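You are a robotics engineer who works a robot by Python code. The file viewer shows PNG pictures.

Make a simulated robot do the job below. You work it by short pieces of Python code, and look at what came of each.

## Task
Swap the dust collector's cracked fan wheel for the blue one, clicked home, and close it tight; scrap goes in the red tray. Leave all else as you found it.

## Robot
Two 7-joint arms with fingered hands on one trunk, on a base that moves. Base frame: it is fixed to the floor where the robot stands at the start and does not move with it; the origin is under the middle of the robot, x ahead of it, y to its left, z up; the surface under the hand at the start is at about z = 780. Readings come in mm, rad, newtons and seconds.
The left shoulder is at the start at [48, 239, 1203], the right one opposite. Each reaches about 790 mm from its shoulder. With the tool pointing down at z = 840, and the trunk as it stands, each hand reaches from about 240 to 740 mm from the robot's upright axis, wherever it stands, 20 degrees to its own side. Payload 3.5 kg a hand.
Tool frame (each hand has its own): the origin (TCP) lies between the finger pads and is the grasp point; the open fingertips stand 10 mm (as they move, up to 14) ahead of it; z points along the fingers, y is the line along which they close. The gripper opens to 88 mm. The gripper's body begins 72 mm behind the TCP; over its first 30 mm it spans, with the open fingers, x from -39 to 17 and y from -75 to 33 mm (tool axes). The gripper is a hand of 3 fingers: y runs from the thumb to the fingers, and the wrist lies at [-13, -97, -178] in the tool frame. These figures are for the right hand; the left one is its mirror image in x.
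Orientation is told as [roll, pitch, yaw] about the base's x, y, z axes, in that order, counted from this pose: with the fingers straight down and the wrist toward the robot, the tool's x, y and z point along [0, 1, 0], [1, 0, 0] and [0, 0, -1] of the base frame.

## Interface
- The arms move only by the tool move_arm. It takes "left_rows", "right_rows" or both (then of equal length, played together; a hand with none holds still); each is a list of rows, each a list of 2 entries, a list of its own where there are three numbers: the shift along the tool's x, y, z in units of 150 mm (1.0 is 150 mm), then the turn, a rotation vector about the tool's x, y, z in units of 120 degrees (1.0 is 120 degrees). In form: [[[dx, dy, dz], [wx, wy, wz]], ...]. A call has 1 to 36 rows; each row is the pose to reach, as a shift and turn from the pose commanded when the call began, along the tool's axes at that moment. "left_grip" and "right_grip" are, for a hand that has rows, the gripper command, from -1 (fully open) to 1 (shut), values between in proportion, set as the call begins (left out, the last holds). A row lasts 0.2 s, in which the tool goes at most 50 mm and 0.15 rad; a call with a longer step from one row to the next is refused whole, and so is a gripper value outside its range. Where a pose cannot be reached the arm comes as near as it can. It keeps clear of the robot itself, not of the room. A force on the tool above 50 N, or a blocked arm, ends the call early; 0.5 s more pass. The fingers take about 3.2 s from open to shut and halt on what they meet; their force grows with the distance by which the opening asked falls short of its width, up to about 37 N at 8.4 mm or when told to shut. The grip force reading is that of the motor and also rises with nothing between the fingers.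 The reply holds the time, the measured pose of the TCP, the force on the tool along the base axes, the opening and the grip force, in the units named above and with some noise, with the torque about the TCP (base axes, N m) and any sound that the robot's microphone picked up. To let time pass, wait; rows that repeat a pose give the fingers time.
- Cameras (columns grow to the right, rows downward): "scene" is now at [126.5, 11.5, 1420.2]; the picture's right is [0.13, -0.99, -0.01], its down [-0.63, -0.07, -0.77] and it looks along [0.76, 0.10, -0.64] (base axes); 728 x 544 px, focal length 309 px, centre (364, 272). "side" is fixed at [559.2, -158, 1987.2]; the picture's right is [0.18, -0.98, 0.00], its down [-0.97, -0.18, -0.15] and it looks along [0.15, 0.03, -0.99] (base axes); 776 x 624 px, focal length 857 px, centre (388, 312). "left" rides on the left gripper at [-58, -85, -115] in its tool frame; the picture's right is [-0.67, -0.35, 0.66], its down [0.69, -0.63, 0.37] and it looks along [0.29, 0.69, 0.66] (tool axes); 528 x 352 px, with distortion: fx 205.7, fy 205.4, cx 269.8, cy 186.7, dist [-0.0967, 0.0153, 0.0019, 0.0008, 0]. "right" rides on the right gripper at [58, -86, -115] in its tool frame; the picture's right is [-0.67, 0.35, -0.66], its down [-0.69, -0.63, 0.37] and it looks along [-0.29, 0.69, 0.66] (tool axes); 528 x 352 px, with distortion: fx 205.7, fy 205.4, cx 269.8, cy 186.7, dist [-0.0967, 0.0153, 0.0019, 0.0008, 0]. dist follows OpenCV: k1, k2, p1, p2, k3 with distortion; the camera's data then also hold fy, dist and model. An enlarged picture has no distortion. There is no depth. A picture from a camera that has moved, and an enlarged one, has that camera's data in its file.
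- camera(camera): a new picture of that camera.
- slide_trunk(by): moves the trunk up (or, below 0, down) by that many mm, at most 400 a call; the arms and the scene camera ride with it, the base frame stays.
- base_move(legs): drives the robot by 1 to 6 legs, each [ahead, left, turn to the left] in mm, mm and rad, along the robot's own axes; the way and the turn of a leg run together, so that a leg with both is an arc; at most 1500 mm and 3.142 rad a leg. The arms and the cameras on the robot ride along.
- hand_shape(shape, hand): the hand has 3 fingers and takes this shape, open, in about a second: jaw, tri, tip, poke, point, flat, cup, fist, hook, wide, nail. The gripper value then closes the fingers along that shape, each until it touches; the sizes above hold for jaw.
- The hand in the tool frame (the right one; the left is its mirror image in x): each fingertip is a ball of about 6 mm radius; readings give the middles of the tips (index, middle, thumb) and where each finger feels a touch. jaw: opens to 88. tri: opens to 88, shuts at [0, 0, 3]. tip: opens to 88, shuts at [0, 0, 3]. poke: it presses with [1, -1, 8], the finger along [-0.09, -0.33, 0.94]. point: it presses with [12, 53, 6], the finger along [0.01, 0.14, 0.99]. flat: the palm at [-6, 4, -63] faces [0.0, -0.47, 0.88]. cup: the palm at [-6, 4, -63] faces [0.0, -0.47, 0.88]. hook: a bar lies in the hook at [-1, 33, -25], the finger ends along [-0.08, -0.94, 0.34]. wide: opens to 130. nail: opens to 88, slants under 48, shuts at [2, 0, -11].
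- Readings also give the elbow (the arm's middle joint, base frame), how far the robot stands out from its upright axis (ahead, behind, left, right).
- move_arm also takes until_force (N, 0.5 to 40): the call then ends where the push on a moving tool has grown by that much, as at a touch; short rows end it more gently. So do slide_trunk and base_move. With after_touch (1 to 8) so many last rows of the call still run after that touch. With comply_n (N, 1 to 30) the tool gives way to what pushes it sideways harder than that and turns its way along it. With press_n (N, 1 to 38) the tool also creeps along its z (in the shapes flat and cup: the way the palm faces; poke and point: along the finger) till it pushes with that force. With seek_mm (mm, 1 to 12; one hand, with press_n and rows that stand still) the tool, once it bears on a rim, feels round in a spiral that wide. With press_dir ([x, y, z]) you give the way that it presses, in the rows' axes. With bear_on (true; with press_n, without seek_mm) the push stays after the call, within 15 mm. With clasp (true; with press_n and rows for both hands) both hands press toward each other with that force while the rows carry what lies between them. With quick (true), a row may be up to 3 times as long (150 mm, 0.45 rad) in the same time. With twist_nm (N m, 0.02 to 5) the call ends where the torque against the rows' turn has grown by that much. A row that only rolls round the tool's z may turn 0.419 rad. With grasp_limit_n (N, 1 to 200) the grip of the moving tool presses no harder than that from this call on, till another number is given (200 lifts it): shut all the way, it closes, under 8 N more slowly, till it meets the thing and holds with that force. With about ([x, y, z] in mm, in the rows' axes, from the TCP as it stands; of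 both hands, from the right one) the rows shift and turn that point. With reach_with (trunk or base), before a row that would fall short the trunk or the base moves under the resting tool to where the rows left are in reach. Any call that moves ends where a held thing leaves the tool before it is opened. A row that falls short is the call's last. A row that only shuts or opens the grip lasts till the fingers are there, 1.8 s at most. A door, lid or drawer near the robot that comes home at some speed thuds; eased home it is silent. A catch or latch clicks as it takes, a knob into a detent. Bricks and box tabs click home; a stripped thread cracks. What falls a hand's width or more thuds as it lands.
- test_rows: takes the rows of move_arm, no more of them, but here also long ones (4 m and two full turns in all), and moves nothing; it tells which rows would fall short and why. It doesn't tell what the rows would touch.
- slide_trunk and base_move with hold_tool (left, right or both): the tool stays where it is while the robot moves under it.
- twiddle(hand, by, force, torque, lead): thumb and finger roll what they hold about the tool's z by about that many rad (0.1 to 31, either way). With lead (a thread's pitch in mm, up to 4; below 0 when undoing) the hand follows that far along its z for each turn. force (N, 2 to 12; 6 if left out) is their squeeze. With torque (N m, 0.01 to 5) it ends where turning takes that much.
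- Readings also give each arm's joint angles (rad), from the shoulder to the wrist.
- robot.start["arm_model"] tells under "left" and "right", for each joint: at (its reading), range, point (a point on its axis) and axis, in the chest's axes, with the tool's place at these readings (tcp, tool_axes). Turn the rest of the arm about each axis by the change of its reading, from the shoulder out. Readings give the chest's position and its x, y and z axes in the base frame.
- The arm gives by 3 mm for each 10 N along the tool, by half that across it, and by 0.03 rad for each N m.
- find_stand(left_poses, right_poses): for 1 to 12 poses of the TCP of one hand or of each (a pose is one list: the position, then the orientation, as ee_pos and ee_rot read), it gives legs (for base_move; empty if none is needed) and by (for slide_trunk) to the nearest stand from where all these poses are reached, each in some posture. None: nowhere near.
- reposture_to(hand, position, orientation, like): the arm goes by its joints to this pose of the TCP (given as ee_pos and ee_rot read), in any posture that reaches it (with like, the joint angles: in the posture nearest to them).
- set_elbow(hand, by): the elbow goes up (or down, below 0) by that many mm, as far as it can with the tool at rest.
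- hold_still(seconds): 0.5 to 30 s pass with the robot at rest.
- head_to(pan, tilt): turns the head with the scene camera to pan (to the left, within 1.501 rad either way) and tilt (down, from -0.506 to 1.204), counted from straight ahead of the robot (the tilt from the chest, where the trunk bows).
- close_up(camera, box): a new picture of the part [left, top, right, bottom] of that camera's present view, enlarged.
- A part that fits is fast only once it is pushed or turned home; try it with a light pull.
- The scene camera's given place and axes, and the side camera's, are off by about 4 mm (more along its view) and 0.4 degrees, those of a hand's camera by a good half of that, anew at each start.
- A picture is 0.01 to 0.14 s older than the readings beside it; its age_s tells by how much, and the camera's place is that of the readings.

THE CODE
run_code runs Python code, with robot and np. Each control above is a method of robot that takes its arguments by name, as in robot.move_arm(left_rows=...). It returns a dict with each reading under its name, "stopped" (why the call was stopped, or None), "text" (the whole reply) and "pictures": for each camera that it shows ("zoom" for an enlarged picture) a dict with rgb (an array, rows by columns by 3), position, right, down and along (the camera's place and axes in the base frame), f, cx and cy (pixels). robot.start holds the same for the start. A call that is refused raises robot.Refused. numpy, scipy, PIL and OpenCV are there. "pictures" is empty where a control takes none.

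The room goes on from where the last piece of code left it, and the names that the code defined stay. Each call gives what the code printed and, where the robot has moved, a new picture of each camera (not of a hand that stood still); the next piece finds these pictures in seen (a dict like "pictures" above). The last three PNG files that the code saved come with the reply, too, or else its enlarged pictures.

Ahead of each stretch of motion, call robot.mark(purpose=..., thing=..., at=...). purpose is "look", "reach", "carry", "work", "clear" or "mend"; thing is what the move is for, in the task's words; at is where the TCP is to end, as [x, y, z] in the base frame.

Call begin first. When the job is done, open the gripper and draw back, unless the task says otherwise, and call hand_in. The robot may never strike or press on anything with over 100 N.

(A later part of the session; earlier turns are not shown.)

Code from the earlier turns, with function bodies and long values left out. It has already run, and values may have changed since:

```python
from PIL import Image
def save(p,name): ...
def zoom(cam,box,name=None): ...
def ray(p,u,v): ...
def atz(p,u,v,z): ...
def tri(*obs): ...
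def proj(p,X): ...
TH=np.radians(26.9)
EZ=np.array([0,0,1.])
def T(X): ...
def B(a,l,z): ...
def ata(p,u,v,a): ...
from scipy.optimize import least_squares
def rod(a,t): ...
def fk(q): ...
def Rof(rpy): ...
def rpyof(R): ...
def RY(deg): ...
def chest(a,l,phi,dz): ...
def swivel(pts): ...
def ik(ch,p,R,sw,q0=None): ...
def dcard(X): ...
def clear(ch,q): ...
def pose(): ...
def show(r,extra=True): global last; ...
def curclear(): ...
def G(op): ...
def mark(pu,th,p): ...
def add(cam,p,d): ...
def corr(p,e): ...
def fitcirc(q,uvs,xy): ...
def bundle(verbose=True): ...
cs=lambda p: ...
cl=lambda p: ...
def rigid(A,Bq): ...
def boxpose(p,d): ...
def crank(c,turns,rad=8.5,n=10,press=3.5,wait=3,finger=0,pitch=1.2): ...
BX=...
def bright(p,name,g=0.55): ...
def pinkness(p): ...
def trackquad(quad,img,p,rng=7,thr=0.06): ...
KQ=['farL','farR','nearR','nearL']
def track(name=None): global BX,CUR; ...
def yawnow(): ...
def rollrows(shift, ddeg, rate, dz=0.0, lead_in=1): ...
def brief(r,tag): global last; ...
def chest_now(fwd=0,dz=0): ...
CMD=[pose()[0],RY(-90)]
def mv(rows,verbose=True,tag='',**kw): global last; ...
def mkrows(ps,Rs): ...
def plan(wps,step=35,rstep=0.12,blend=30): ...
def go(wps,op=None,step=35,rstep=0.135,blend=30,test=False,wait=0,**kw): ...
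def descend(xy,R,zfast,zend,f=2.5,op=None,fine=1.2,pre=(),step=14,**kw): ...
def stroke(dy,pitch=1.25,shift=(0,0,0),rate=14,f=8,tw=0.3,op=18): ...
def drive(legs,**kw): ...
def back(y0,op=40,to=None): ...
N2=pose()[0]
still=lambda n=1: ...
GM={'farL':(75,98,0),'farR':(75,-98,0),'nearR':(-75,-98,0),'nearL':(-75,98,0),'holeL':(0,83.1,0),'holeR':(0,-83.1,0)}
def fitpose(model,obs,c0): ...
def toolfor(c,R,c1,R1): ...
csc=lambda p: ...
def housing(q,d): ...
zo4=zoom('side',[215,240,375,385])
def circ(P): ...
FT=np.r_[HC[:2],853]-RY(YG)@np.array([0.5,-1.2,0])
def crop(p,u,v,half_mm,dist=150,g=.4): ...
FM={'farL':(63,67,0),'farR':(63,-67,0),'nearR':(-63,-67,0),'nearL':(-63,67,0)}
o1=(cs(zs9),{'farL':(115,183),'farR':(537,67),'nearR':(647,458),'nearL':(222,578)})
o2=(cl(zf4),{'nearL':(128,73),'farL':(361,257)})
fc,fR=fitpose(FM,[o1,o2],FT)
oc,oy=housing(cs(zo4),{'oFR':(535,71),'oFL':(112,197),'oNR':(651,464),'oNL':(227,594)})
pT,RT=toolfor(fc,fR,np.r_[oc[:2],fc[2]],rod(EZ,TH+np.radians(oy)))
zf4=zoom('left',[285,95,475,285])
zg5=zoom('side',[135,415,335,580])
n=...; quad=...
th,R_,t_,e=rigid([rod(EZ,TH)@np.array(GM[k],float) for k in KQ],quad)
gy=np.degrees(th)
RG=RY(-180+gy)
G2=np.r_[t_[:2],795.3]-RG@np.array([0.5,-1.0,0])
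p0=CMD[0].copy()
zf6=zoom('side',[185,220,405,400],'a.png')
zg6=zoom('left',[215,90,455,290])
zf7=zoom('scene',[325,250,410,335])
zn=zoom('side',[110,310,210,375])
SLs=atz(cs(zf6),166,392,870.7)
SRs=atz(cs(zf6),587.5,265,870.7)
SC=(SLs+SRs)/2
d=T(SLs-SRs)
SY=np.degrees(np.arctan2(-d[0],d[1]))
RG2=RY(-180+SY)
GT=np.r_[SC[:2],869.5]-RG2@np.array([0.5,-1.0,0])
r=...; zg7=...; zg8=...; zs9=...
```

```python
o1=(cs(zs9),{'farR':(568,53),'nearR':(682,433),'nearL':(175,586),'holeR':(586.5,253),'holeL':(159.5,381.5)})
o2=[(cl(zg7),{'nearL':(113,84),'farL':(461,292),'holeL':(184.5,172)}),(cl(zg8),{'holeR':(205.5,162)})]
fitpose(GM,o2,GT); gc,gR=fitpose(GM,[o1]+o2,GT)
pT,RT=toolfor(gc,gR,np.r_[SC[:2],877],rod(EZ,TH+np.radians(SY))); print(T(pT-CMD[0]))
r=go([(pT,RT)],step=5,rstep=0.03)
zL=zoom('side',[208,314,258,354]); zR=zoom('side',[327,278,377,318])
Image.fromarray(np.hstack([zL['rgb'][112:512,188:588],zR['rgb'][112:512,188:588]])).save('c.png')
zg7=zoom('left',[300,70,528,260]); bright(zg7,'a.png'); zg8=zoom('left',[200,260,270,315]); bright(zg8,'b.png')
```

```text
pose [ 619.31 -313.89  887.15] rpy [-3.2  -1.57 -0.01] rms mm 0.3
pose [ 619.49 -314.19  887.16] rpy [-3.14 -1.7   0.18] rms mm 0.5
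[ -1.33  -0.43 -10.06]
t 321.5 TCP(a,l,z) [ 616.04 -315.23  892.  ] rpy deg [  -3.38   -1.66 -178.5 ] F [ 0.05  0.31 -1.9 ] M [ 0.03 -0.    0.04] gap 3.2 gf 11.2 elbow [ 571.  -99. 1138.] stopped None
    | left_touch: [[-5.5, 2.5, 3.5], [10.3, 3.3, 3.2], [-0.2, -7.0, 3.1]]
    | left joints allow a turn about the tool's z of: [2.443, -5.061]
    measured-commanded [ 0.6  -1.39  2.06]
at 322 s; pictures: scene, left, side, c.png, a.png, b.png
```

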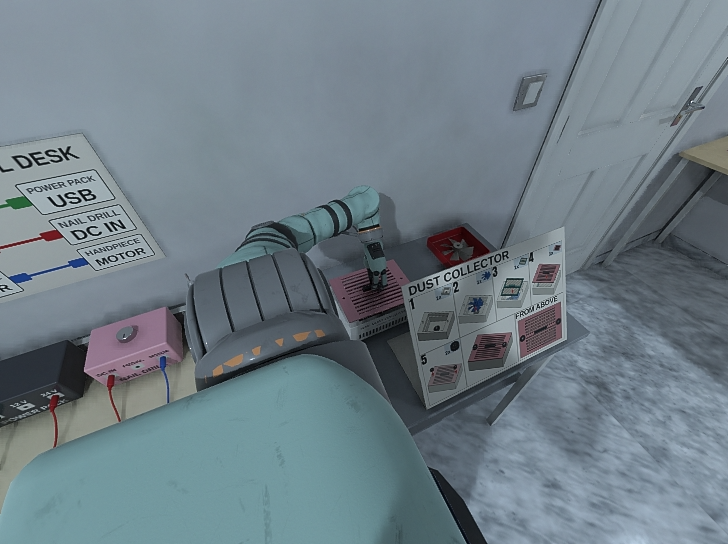

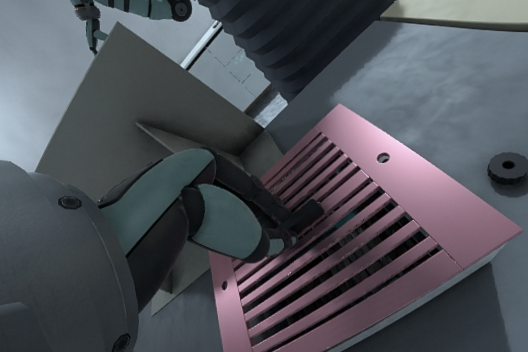

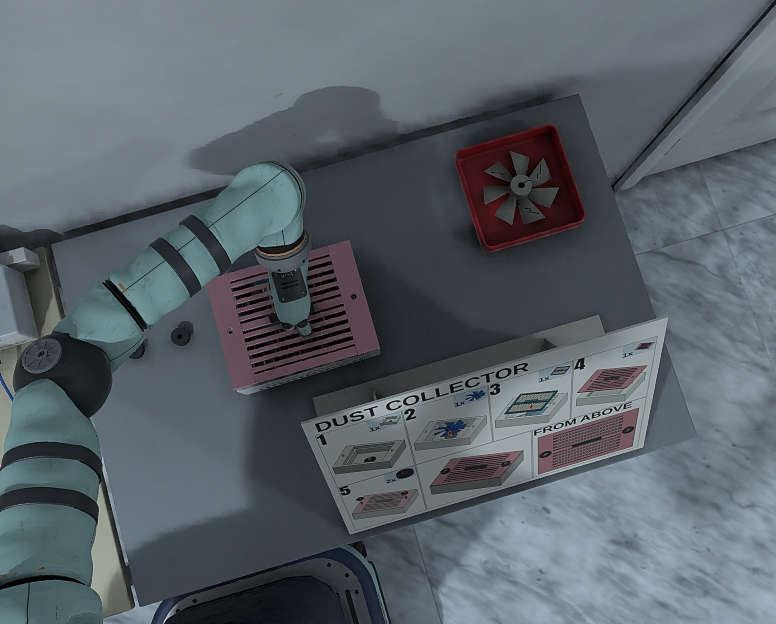

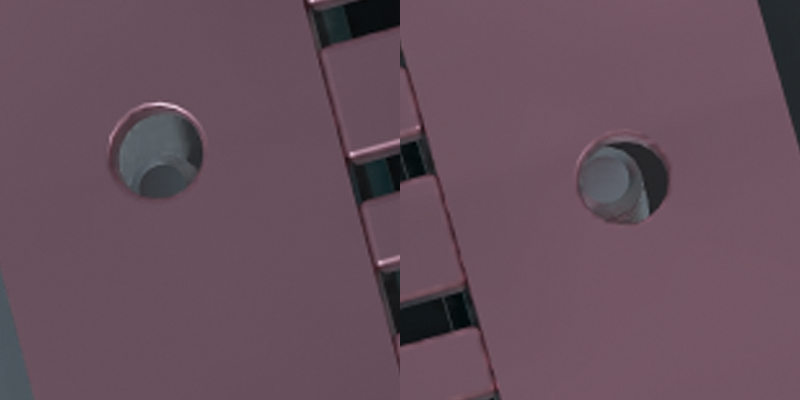

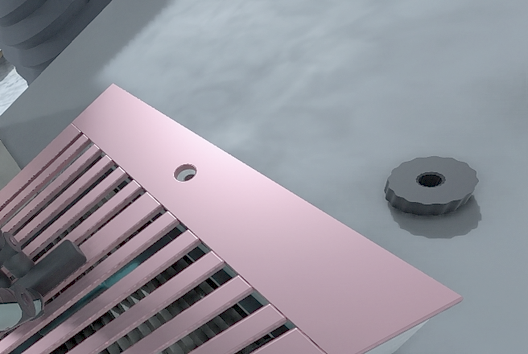

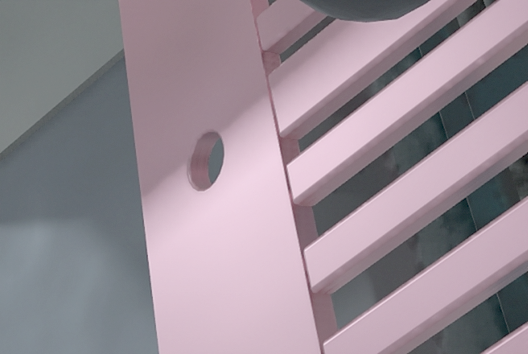

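```python
hl=atz(cs(zL),156+188,150+112,876.5); sl_=atz(cs(zL),162+188,186+112,870.7); hr=atz(cs(zR),623-400+188,177+112,876.5); sr_=atz(cs(zR),605-400+188,180+112,870.7)
print(T(sl_-hl),T(sr_-hr))
th,R_,t_,e=rigid([hl,hr],[sl_,sr_]); pT=R_@CMD[0]+t_; RT=R_@CMD[1]; print(np.degrees(th),T(pT-CMD[0]))
r=descend(pT,RT,pT[2]-1,pT[2]-23,f=2.5,fine=1.2,pre=[(pT,RT)],step=3); print(r['left_fingertips'])
zL=zoom('side',[208,314,258,354]); zR=zoom('side',[327,278,377,318])
Image.fromarray(np.hstack([zL['rgb'][112:512,188:588],zR['rgb'][112:512,188:588]])).save('c.png')
zg7=zoom('left',[300,70,528,260]); bright(zg7,'a.png'); zg8=zoom('left',[190,250,280,325]); bright(zg8,'b.png')
```

```text
[-2.1   1.12 -5.8 ] [ 1.18  1.5  -5.8 ]
1.127228722108727 [-0.48  1.26  0.  ]
t 325.9 TCP(a,l,z) [ 615.5  -315.18  870.8 ] rpy deg [  -3.5    -1.72 -177.3 ] F [-0.49 -0.09 -0.5 ] M [ 0.01  0.02 -0.01] gap 3.9 gf 11.1 elbow [ 565. -101. 1128.] stopped stopped in row 19 (left hand): the force on the tool changed by as much as was asked; the commanded pose now lies on the row's line, as far along as the tool got
    | left_touch: [[-5.7, 3.7, 4.1], [9.3, 3.7, 2.7], [-0.3, -7.2, 2.9]]
    | left joints allow a turn about the tool's z of: [2.443, -5.061]
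    | stopped in row 19 (left hand): the force on the tool changed by as much as was asked; the commanded pose now lies on the row's line, as far along as the tool got
    measured-commanded [ 0.54 -2.6  -0.02]
[[-5.0, 6.0, 3.3], [8.7, 8.4, 3.2], [-0.1, -10.5, 2.0]]
at 326 s; pictures: scene, left, side, c.png, a.png, b.png
```

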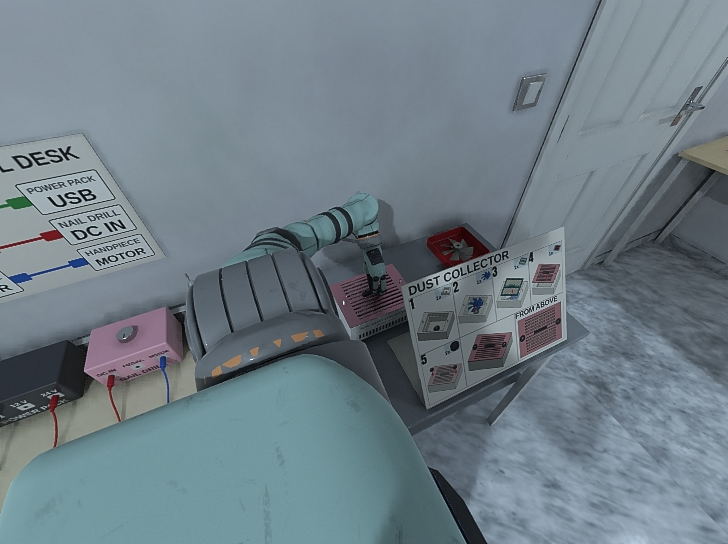

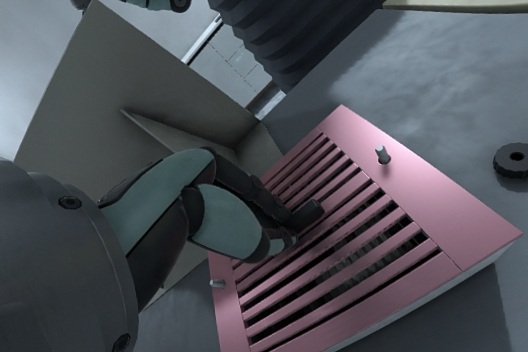

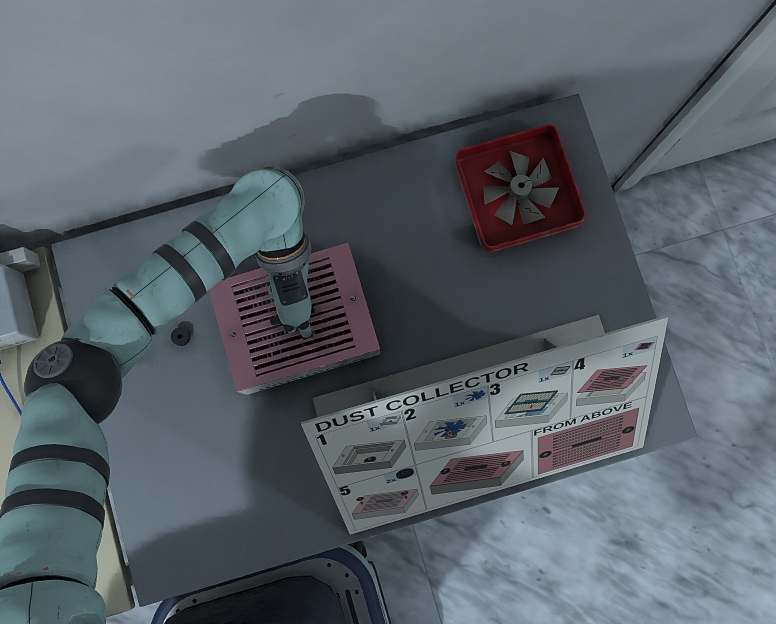

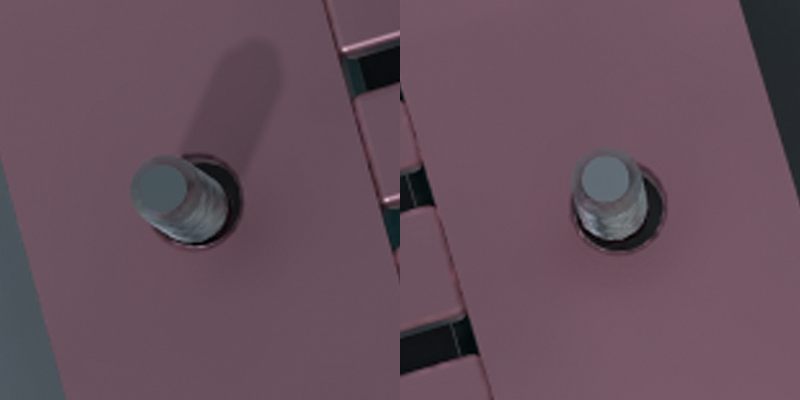

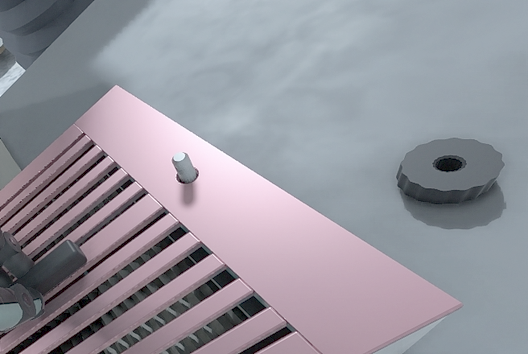

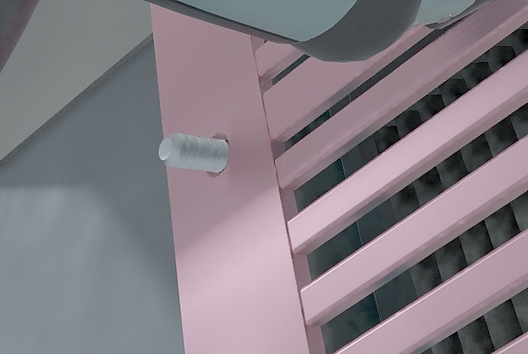

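```python
CMD[0]=CMD[0]+B(0.3,-1.5,0); p0=CMD[0].copy()
mark('clear',"dust collector's grille",p0+[0,0,35])
r=go([(p0+[0,0,20],None,14),(p0+B(3,30,35),RY(-165))],op=30,wait=1)
mark('reach',"dust collector's right thumb nut",N2+[0,0,1])
show(robot.hand_shape(shape='tip',hand='left'))
r=go([(B(643,-165,900),RY(-105)),(np.r_[N2[:2],860],RY(-90)),(np.r_[N2[:2],812],RY(-90),20)],op=42,blend=25)
save(zn,'a.png'); zn2=zoom('left',[250,185,350,275]); bright(zn2,'b.png'); zf7=zoom('left',[150,0,350,200]); bright(zf7,'c.png')
```

```text
t 328.6 TCP(a,l,z) [ 618.05 -284.74  906.6 ] rpy deg [  -0.23    0.23 -164.98] F [-0.62  0.32 -0.2 ] M [ 0.02 -0.01 -0.01] gap 28.8 gf 0.0 elbow [ 574.  -28. 1147.] stopped None
    | left joints allow a turn about the tool's z of: [2.793, -5.061]
    measured-commanded [-0.21 -0.66  0.78]
t 329.5 TCP(a,l,z) [ 618.14 -285.01  906.6 ] rpy deg [  -0.34    0.23 -165.1 ] F [-0.1  -1.07  0.  ] M [ 0.02 -0.03 -0.01] gap 82.7 gf 0.1 elbow [ 572.  -27. 1149.] stopped None
t 333.3 TCP(a,l,z) [ 648.98 -150.62  813.9 ] rpy deg [ -0.29   0.11 -90.15] F [-0.63  0.09 -0.3 ] M [-0.01  0.    0.01] gap 41.8 gf 0.1 elbow [ 457.  120. 1102.] stopped None
    | left joints allow a turn about the tool's z of: [3.84, -4.189]
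    measured-commanded [ 2.01 -0.91  1.9 ]
at 333 s; pictures: scene, left, side, a.png, b.png, c.png
```

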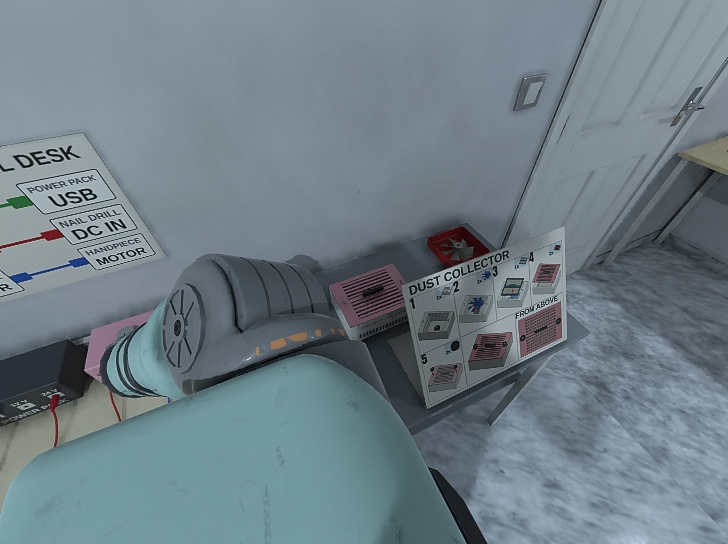

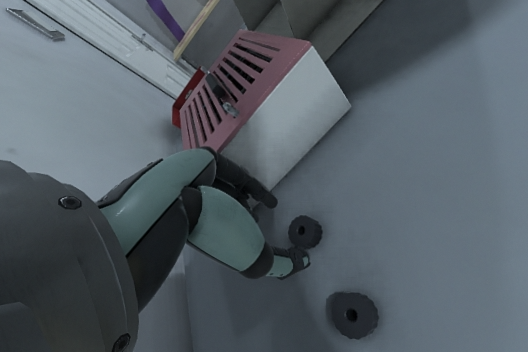

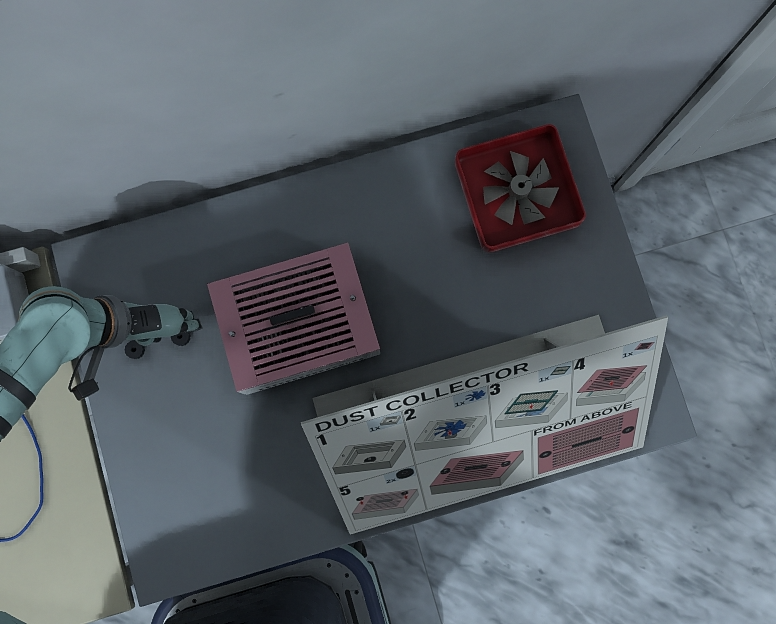

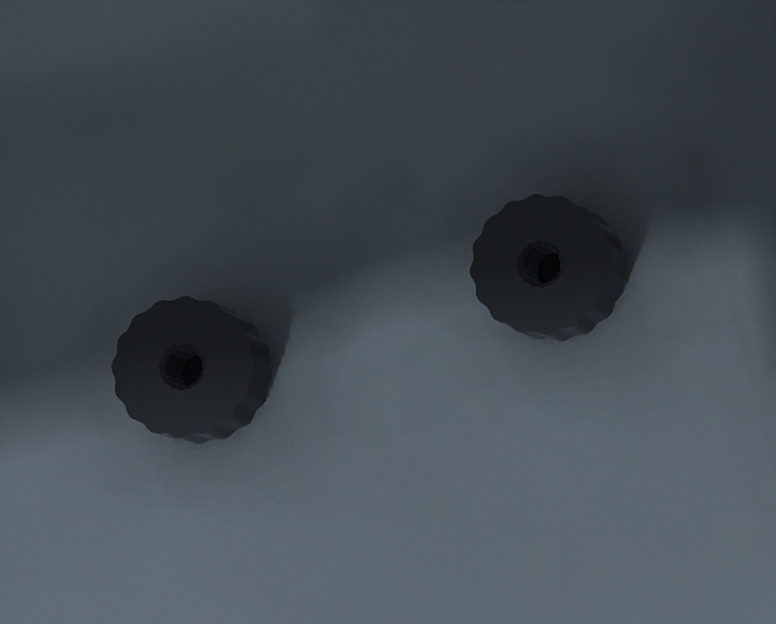

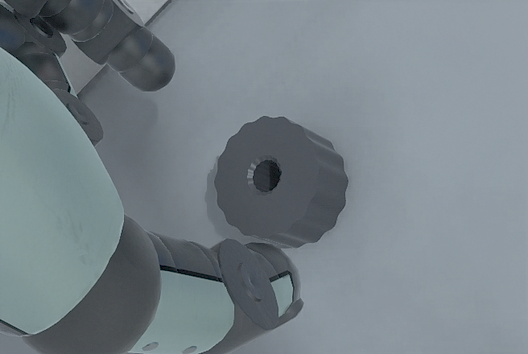

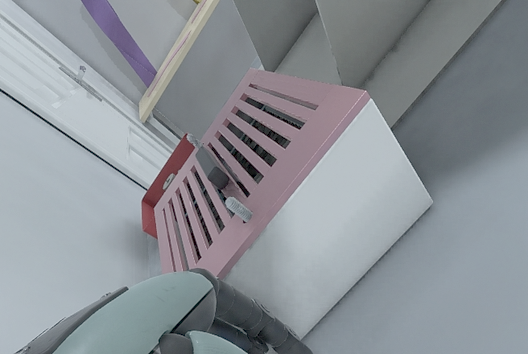

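```python
NR=atz(cs(zn),539,264,792.3); NL=atz(cs(zn),181,367,792.3); Xh=atz(cl(zn2),265,174.5,792.3); p,R=pose()
print(T(NR),T(NL),T(Xh),R.T@(zn2['position']-p))
CMD[0]=CMD[0]+B(1.0,-0.8,1.3)
tg=np.r_[((NR+Xh)/2)[:2],791.5]-RY(-90)@np.array([0,-0.7,0])
r=descend(tg,RY(-90),795,791.3,f=2.5,op=36,step=10,fine=1.0)
zn3=zoom('left',[250,200,325,250]); bright(zn3,'a.png')
```

```text
[ 645.7  -148.88  792.3 ] [645.55 -82.3  792.3 ] [ 645.72 -149.17  792.3 ] [ -57.45  -84.66 -113.15]
t 335.3 TCP(a,l,z) [ 645.01 -148.27  791.2 ] rpy deg [ -0.29   0.11 -90.15] F [-0.85 -0.13 -0.5 ] M [ 0.   -0.01  0.04] gap 35.5 gf 0.0 elbow [ 453.  110. 1087.] stopped None
    | left joints allow a turn about the tool's z of: [6.283, -4.014]
    measured-commanded [-0.7   1.46 -0.1 ]
at 335 s; pictures: scene, left, side, a.png
```

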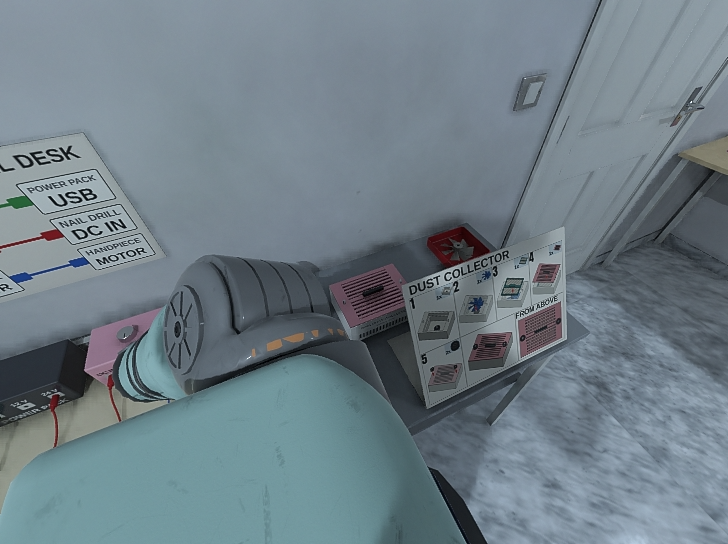

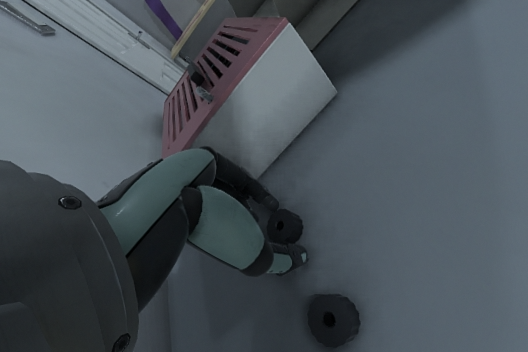

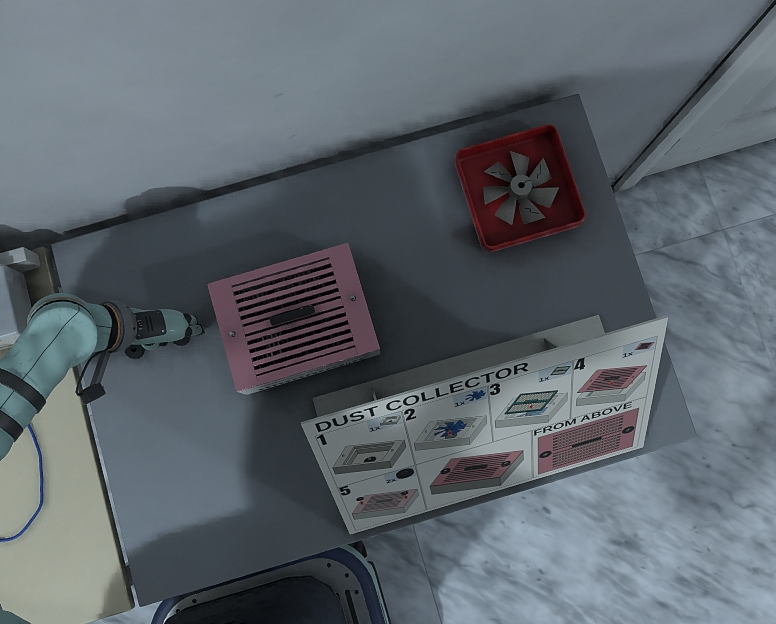

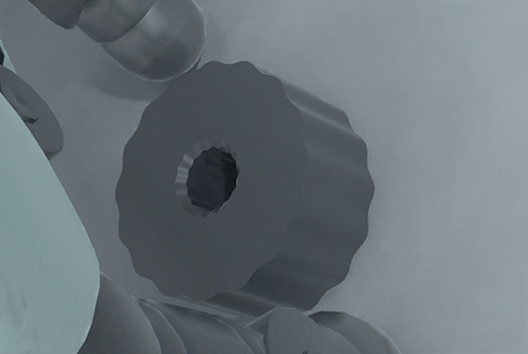

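```python
p,R=pose(); X=atz(cl(zn3),208,178,792.3); print(T(X),R.T@(X-p))
r=mv(mkrows([CMD[0]+B(0.3,-1.0,0)]*4,[CMD[1]]*4),left_grip=G(16),grasp_limit_n=8); print(r['left_fingertips'])
zn4=zoom('left',[250,200,325,250]); bright(zn4,'a.png'); pick=pose()
YS=-55
tg=np.r_[SRs[:2],888]-RY(YS)@np.array([0,-0.7,0])
mark('carry',"dust collector's right thumb nut",np.r_[tg[:2],872])
p0=CMD[0].copy()
r=go([(p0+[0,0,22],None,12),(B(643,-158,895),RY(-88)),(B(625,-370,905),RY(-60)),(np.r_[tg[:2],902],RY(YS)),(tg,RY(YS),8)],blend=24,step=30); print(curclear(),r['left_fingertips'])
zn5=zoom('left',[250,200,325,250]); bright(zn5,'b.png'); zn6=zoom('side',[322,268,382,318]); bright(zn6,'c.png')
```

```text
[ 644.2  -148.12  792.3 ] [-0.82 -0.14 -1.1 ]
t 336.5 TCP(a,l,z) [ 645.28 -148.63  791.3 ] rpy deg [ -0.29   0.11 -90.15] F [ 0.01  0.89 -0.5 ] M [-0.02  0.01 -0.01] gap 20.0 gf 8.3 elbow [ 455.  110. 1088.] stopped None
    | left_touch: [[-0.4, 12.0, 3.3], -, [0.2, -11.9, 2.1]]
    | left joints allow a turn about the tool's z of: [6.283, -4.014]
    measured-commanded [-0.73  2.1   0.  ]
[[-0.7, 15.7, 2.6], [7.6, -3.6, -43.4], [-0.9, -17.1, 1.9]]
t 340.7 TCP(a,l,z) [ 617.94 -395.47  886.5 ] rpy deg [  0.23   0.23 -54.8 ] F [ 0.13 -0.63  0.  ] M [-0.   -0.03 -0.03] gap 19.9 gf 7.7 elbow [ 489.  -37. 1048.] stopped None
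    | left_touch: [[-0.4, 11.9, 3.0], -, [-0.1, -12.0, 1.5]]
    | left joints allow a turn about the tool's z of: [4.538, -2.618]
    measured-commanded [-1.44  2.16 -1.5 ]
[214.  51.  54.  36.] [[-0.7, 15.7, 2.6], [7.3, -2.3, -49.1], [-0.9, -17.1, 1.9]]
at 341 s; pictures: scene, left, side, a.png, b.png, c.png
```

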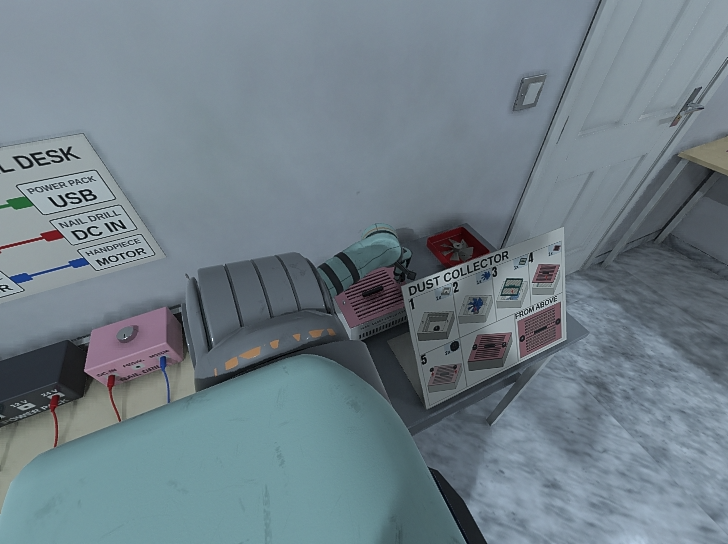

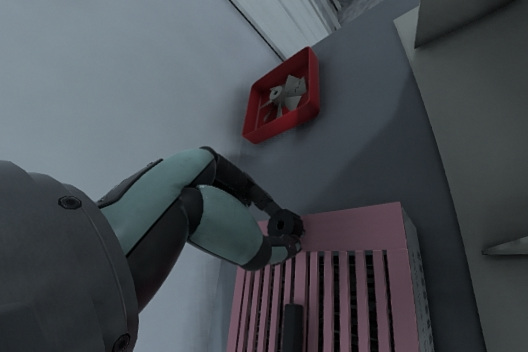

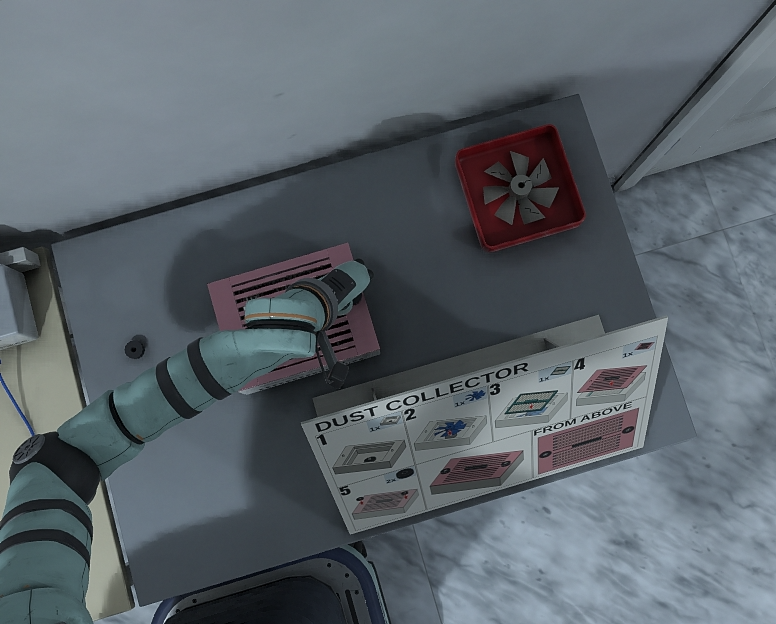

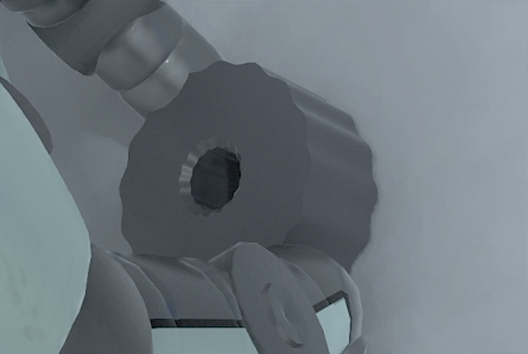

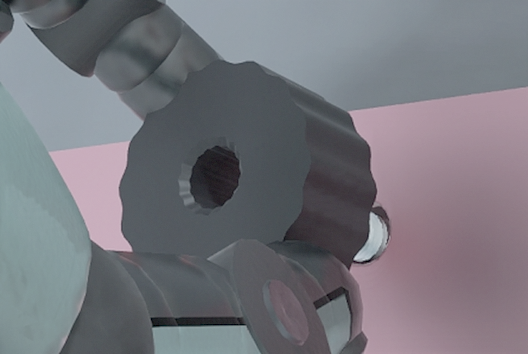

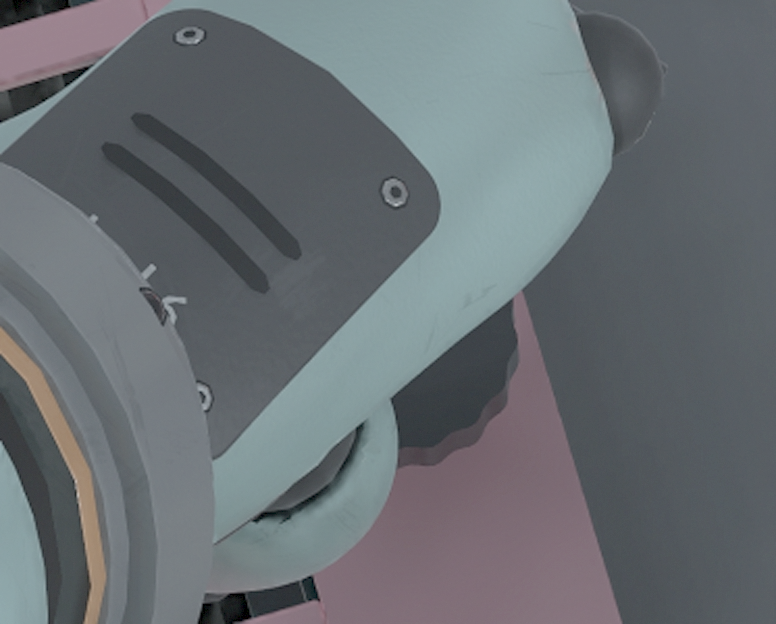

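```python
p,R=pose(); zt_=p[2]+1
P=np.array([atz(cs(zn6),u,v,zt_) for u,v in [(517,347),(503,390),(470,425),(428,446)]])
s=least_squares(lambda x:np.hypot(P[:,0]-x[0],P[:,1]-x[1])-12.9,p[:2]); c=np.r_[s.x,0]; print('nut by side',T(c),s.fun,'stud',T(SRs))
Xn=atz(cl(zn5),211,178,zt_); Xs=atz(cl(zn5),365,232,857.7); print('hand: nut',T(Xn),'stud',T(Xs))
d=((SRs-c)+(Xs-Xn))/2; d[2]=0; print('shift',T(d))
CMD[0][2]=p[2]
tg=CMD[0]+d
r=descend(tg,RY(YS),884,868,f=2.5,fine=1.0,pre=[(tg,RY(YS))],step=3); print(r['left_fingertips'])
zn5=zoom('left',[250,200,325,250]); bright(zn5,'b.png')
```

```text
nut by side [ 618.78 -397.78    0.  ] [-0.06  0.1  -0.04 -0.01] stud [ 618.98 -397.05  870.7 ]
hand: nut [ 617.93 -395.81  887.5 ] stud [ 618.36 -396.46  857.7 ]
shift [0.32 0.04 0.  ]
t 344.4 TCP(a,l,z) [ 618.11 -396.23  871.7 ] rpy deg [  0.23   0.11 -54.8 ] F [0.59 1.38 0.6 ] M [0.   0.02 0.01] gap 19.9 gf 8.7 elbow [ 487.  -32. 1045.] stopped stopped in row 16 (left hand): the force on the tool changed by as much as was asked; the commanded pose now lies on the row's line, as far along as the tool got
    | left_touch: [[-0.4, 12.2, 2.8], -, [0.1, -11.3, 1.6]]
    | left joints allow a turn about the tool's z of: [4.538, -2.618]
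    | stopped in row 16 (left hand): the force on the tool changed by as much as was asked; the commanded pose now lies on the row's line, as far along as the tool got
    measured-commanded [-1.58  1.36  0.01]
[[-0.7, 15.7, 2.6], [7.3, -2.3, -49.1], [-0.9, -17.1, 1.9]]
at 344 s; pictures: scene, left, side, b.png
```

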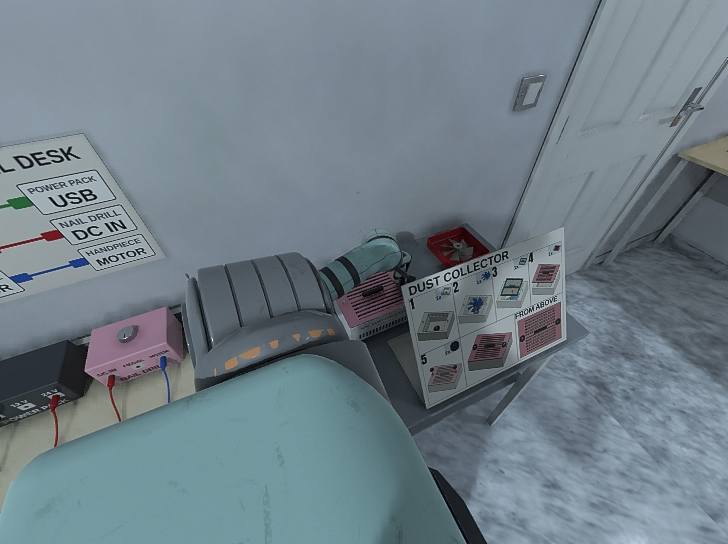

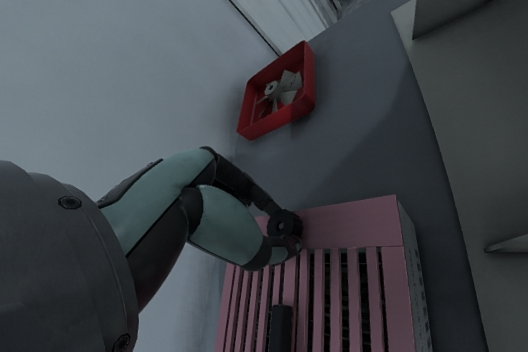

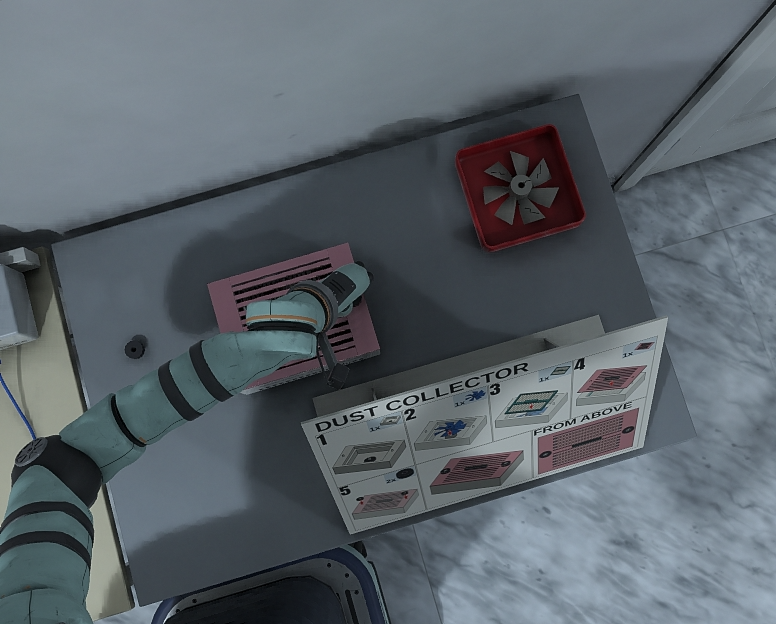

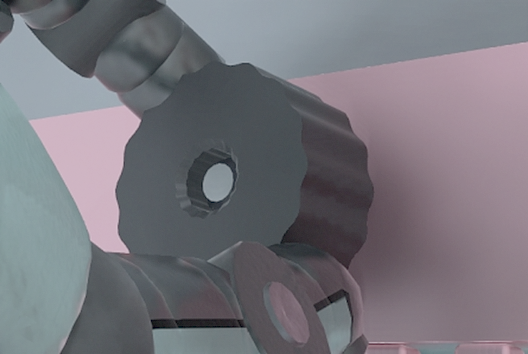

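```python
track()
print(robot.test_rows(left_rows=rollrows([0,0,0],-127,12))['text'])
mark('work',"dust collector's right thumb nut",np.r_[SRs[:2],869])
sh=CMD[1].T@B(0.2,0.4,-0.7)
r=mv(rollrows(sh,-127,11,dz=-0.4,lead_in=1),False,'turn',twist_nm=0.15); track()
pics=[zoom('left',[250,200,325,250])]
for i in range(2):
    if r['stopped']: break
    r=back(-55,op=38)
    if r['stopped'] or curclear().min()<15: break
    r=stroke(-127,pitch=1.0,rate=13,tw=0.15); track(); pics.append(zoom('left',[250,200,325,250]))
def sheet(pics,name='a.png'):
    ims=[(255*(p['rgb'][40:300,90:400]/255.)**.5).astype(np.uint8) for p in pics]
    while len(ims)%3: ims.append(ims[0]*0)
    Image.fromarray(np.vstack([np.hstack(ims[i:i+3]) for i in range(0,len(ims),3)])).save(name)
sheet(pics)
```

```text
box: studL [ 616.04 -230.41] studR [ 619.   -396.84] yaw 1.02 n 67
every row is in reach
left fingertips at the last pose, as now bent (base frame): [[716.0, -81.0, 869.0], [736.0, -79.0, 921.0], [745.0, -67.0, 870.0]]
turn t 347.8 [ 619.2 -396.3  871. ] yaw -182 F [-0.9  1.3  2.2] Mz 0.02 gap 21.0 twist -0.2 mid [-0.8 -0.7  2.2] clr 95.0  
  box: studL [ 616.15 -230.79] studR [ 617.83 -397.24] yaw 0.58 n 41
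back t 350.8 [ 619.2 -396.5  871.4] yaw -55 F [-0.  -0.1  0.4] Mz -0.02 gap 36.0 twist -0.5 mid [ 0.6 -0.7  2.9] clr 46.0  
turn t 354.5 [ 618.9 -395.7  870.6] yaw -182 F [-5.  -1.   0.3] Mz 0.06 gap 20.1 twist -1.6 mid [-0.3  0.   2.8] clr 97.0  
  box: studL [ 616.16 -230.8 ] studR [ 617.84 -397.25] yaw 0.58 n 40
back t 357.8 [ 618.2 -394.9  870.8] yaw -55 F [-0.6  0.1  0.4] Mz -0.04 gap 37.7 twist 0.7 mid [-0.1 -0.3  3.6] clr 46.0  
turn t 361.3 [ 618.3 -396.5  870. ] yaw -182 F [ 0.9 -1.8  0.3] Mz 0.09 gap 20.0 twist -0.2 mid [-0.3  0.3  2.3] clr 101.0  
  box: studL [ 616.13 -230.03] studR [ 617.83 -396.48] yaw 0.59 n 42
at 361 s; pictures: scene, left, side, a.png
```

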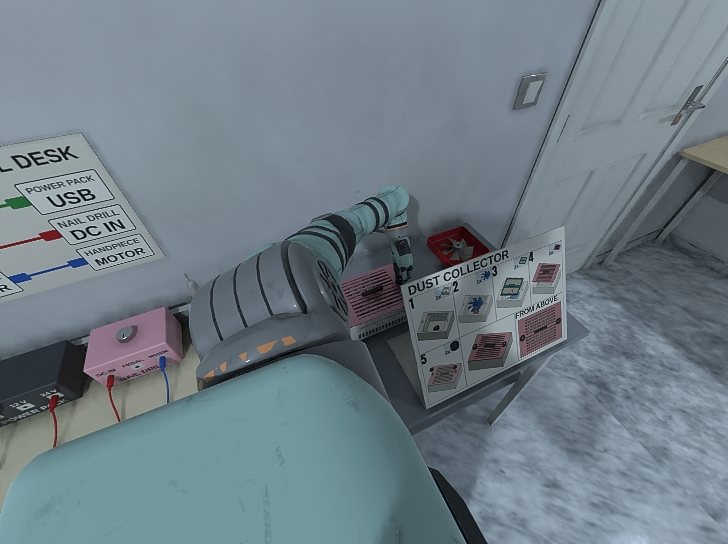

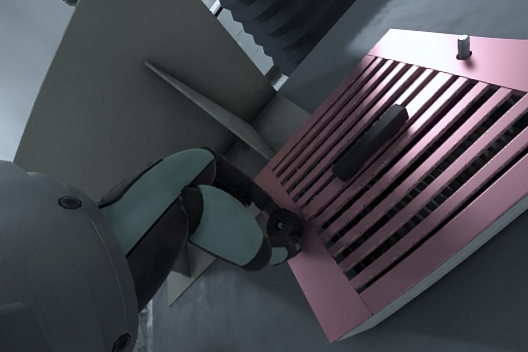

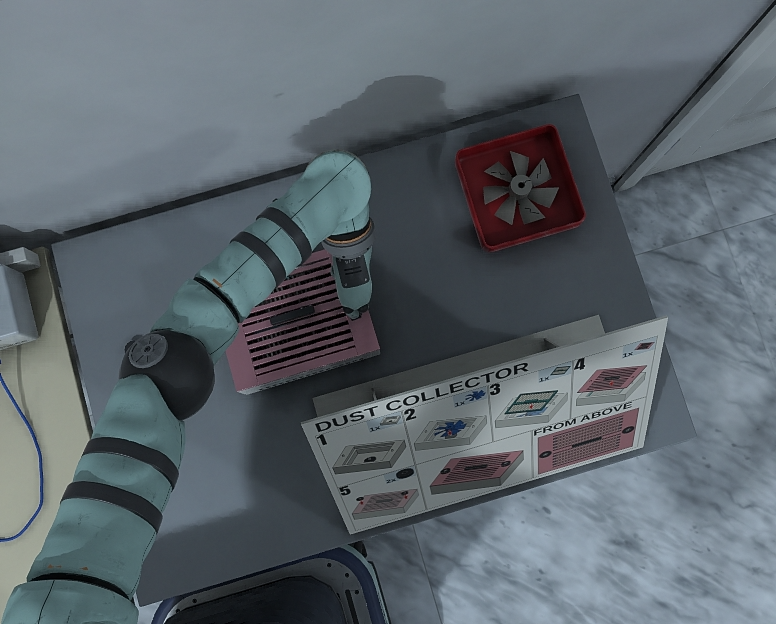

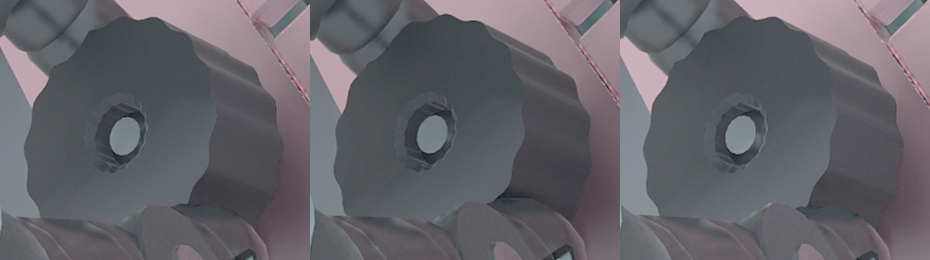

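```python
pics=[]; ref=BX['studR'].copy()
for i in range(7):
    r=back(-55,op=38)
    if r['stopped'] or curclear().min()<15: break
    r=stroke(-127,pitch=1.0 if CMD[0][2]>869.0 else 0,rate=13 if i<4 else 8,tw=0.16); track(); pics.append(zoom('left',[250,200,325,250]))
    if r['stopped'] or 'heard' in r['text'] or r['left_wrist_torque'][2]>0.14 or np.linalg.norm((BX['studR']-ref)[:2])>3 or np.linalg.norm((BX['studL']-SLs)[:2])>3: break
sheet(pics); print(r['left_fingertips'],r['left_gripper_force'])
```

```text
back t 364.4 [ 620.2 -396.1  869.7] yaw -55 F [-0.  -0.5 -0.2] Mz 0.0 gap 38.1 twist 0.5 mid [-0.  -0.4  2.2] clr 48.0  
turn t 368.3 [ 617.4 -395.2  869.8] yaw -182 F [-2.6 -3.8  0. ] Mz 0.03 gap 21.0 twist -0.3 mid [ 0.6 -1.5  2.4] clr 102.0  
  box: studL [ 616.12 -230.04] studR [ 617.85 -396.49] yaw 0.6 n 42
back t 371.5 [ 619.  -394.   868.6] yaw -55 F [-0.5 -0.3  0. ] Mz -0.02 gap 37.5 twist 0.1 mid [ 0.2 -1.   3.4] clr 46.0  
turn t 375.3 [ 618.8 -394.2  868.6] yaw -182 F [-3.3 -2.3 -0.2] Mz 0.02 gap 20.1 twist 1.4 mid [ 0.3 -0.2  3.2] clr 103.0  
  box: studL [ 616.17 -230.07] studR [ 617.83 -396.52] yaw 0.57 n 43
back t 378.2 [ 619.5 -394.9  869.5] yaw -55 F [-0.1  0.2  1.1] Mz -0.01 gap 36.2 twist -0.1 mid [-0.2 -0.4  3.6] clr 46.0  
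turn t 381.7 [ 618.4 -396.7  868.2] yaw -182 F [-3.5 -2.  -0.7] Mz 0.02 gap 20.2 twist 0.4 mid [ 0.2 -0.2  3.2] clr 103.0  
  box: studL [ 616.15 -230.08] studR [ 617.82 -396.53] yaw 0.57 n 42
back t 384.9 [ 618.7 -395.6  867.9] yaw -55 F [-0.1 -1.4  0.4] Mz -0.02 gap 39.3 twist -1.0 mid [-0.1 -0.5  2.4] clr 48.0  
turn t 388.8 [ 619.  -395.9  868.4] yaw -181 F [-0.3  0.  -0.5] Mz 0.02 gap 20.2 twist -0.7 mid [-0.4  1.1  2.6] clr 106.0  
  box: studL [ 616.14 -230.04] studR [ 617.81 -396.49] yaw 0.58 n 46
back t 392.3 [ 618.2 -395.9  868.3] yaw -55 F [ 0.2 -0.1  0. ] Mz 0.0 gap 38.2 twist 0.8 mid [-0.7 -0.7  2.7] clr 47.0  
turn t 396.9 [ 618.  -395.3  867.7] yaw -182 F [ 0.5 -0.1 -1.7] Mz 0.06 gap 20.1 twist 1.2 mid [-1.   0.2  2.2] clr 105.0  
  box: studL [ 614.71 -230.18] studR [ 617.09 -396.62] yaw 0.82 n 44
back t 400.1 [ 617.7 -396.2  869.3] yaw -55 F [ 0.1 -0.3  0.4] Mz -0.02 gap 37.6 twist 0.5 mid [-0.  -0.6  3.2] clr 45.0  
turn t 405.3 [ 618.  -395.3  868.8] yaw -182 F [1.3 0.2 0.1] Mz 0.04 gap 21.5 twist -1.1 mid [-0.6 -0.7  2.2] clr 107.0  
  box: studL [ 614.8 -229.5] studR [ 617.1  -395.94] yaw 0.79 n 51
back t 409.2 [ 618.9 -397.1  866.8] yaw -55 F [ 0.4 -0.4  0.7] Mz 0.02 gap 37.7 twist 0.8 mid [-0.2 -0.8  2.4] clr 47.0  
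turn t 416.4 [ 619.1 -396.7  867.3] yaw -182 F [-1.9  0.2  0.4] Mz 0.11 gap 22.1 twist 0.6 mid [0.  0.1 2.6] clr 105.0  
  box: studL [ 615.5  -229.52] studR [ 617.13 -395.97] yaw 0.56 n 51
[[-0.3, 16.5, 2.6], [7.0, -2.2, -49.1], [0.3, -16.3, 2.6]] 8.0
at 416 s; pictures: scene, side, a.png
```

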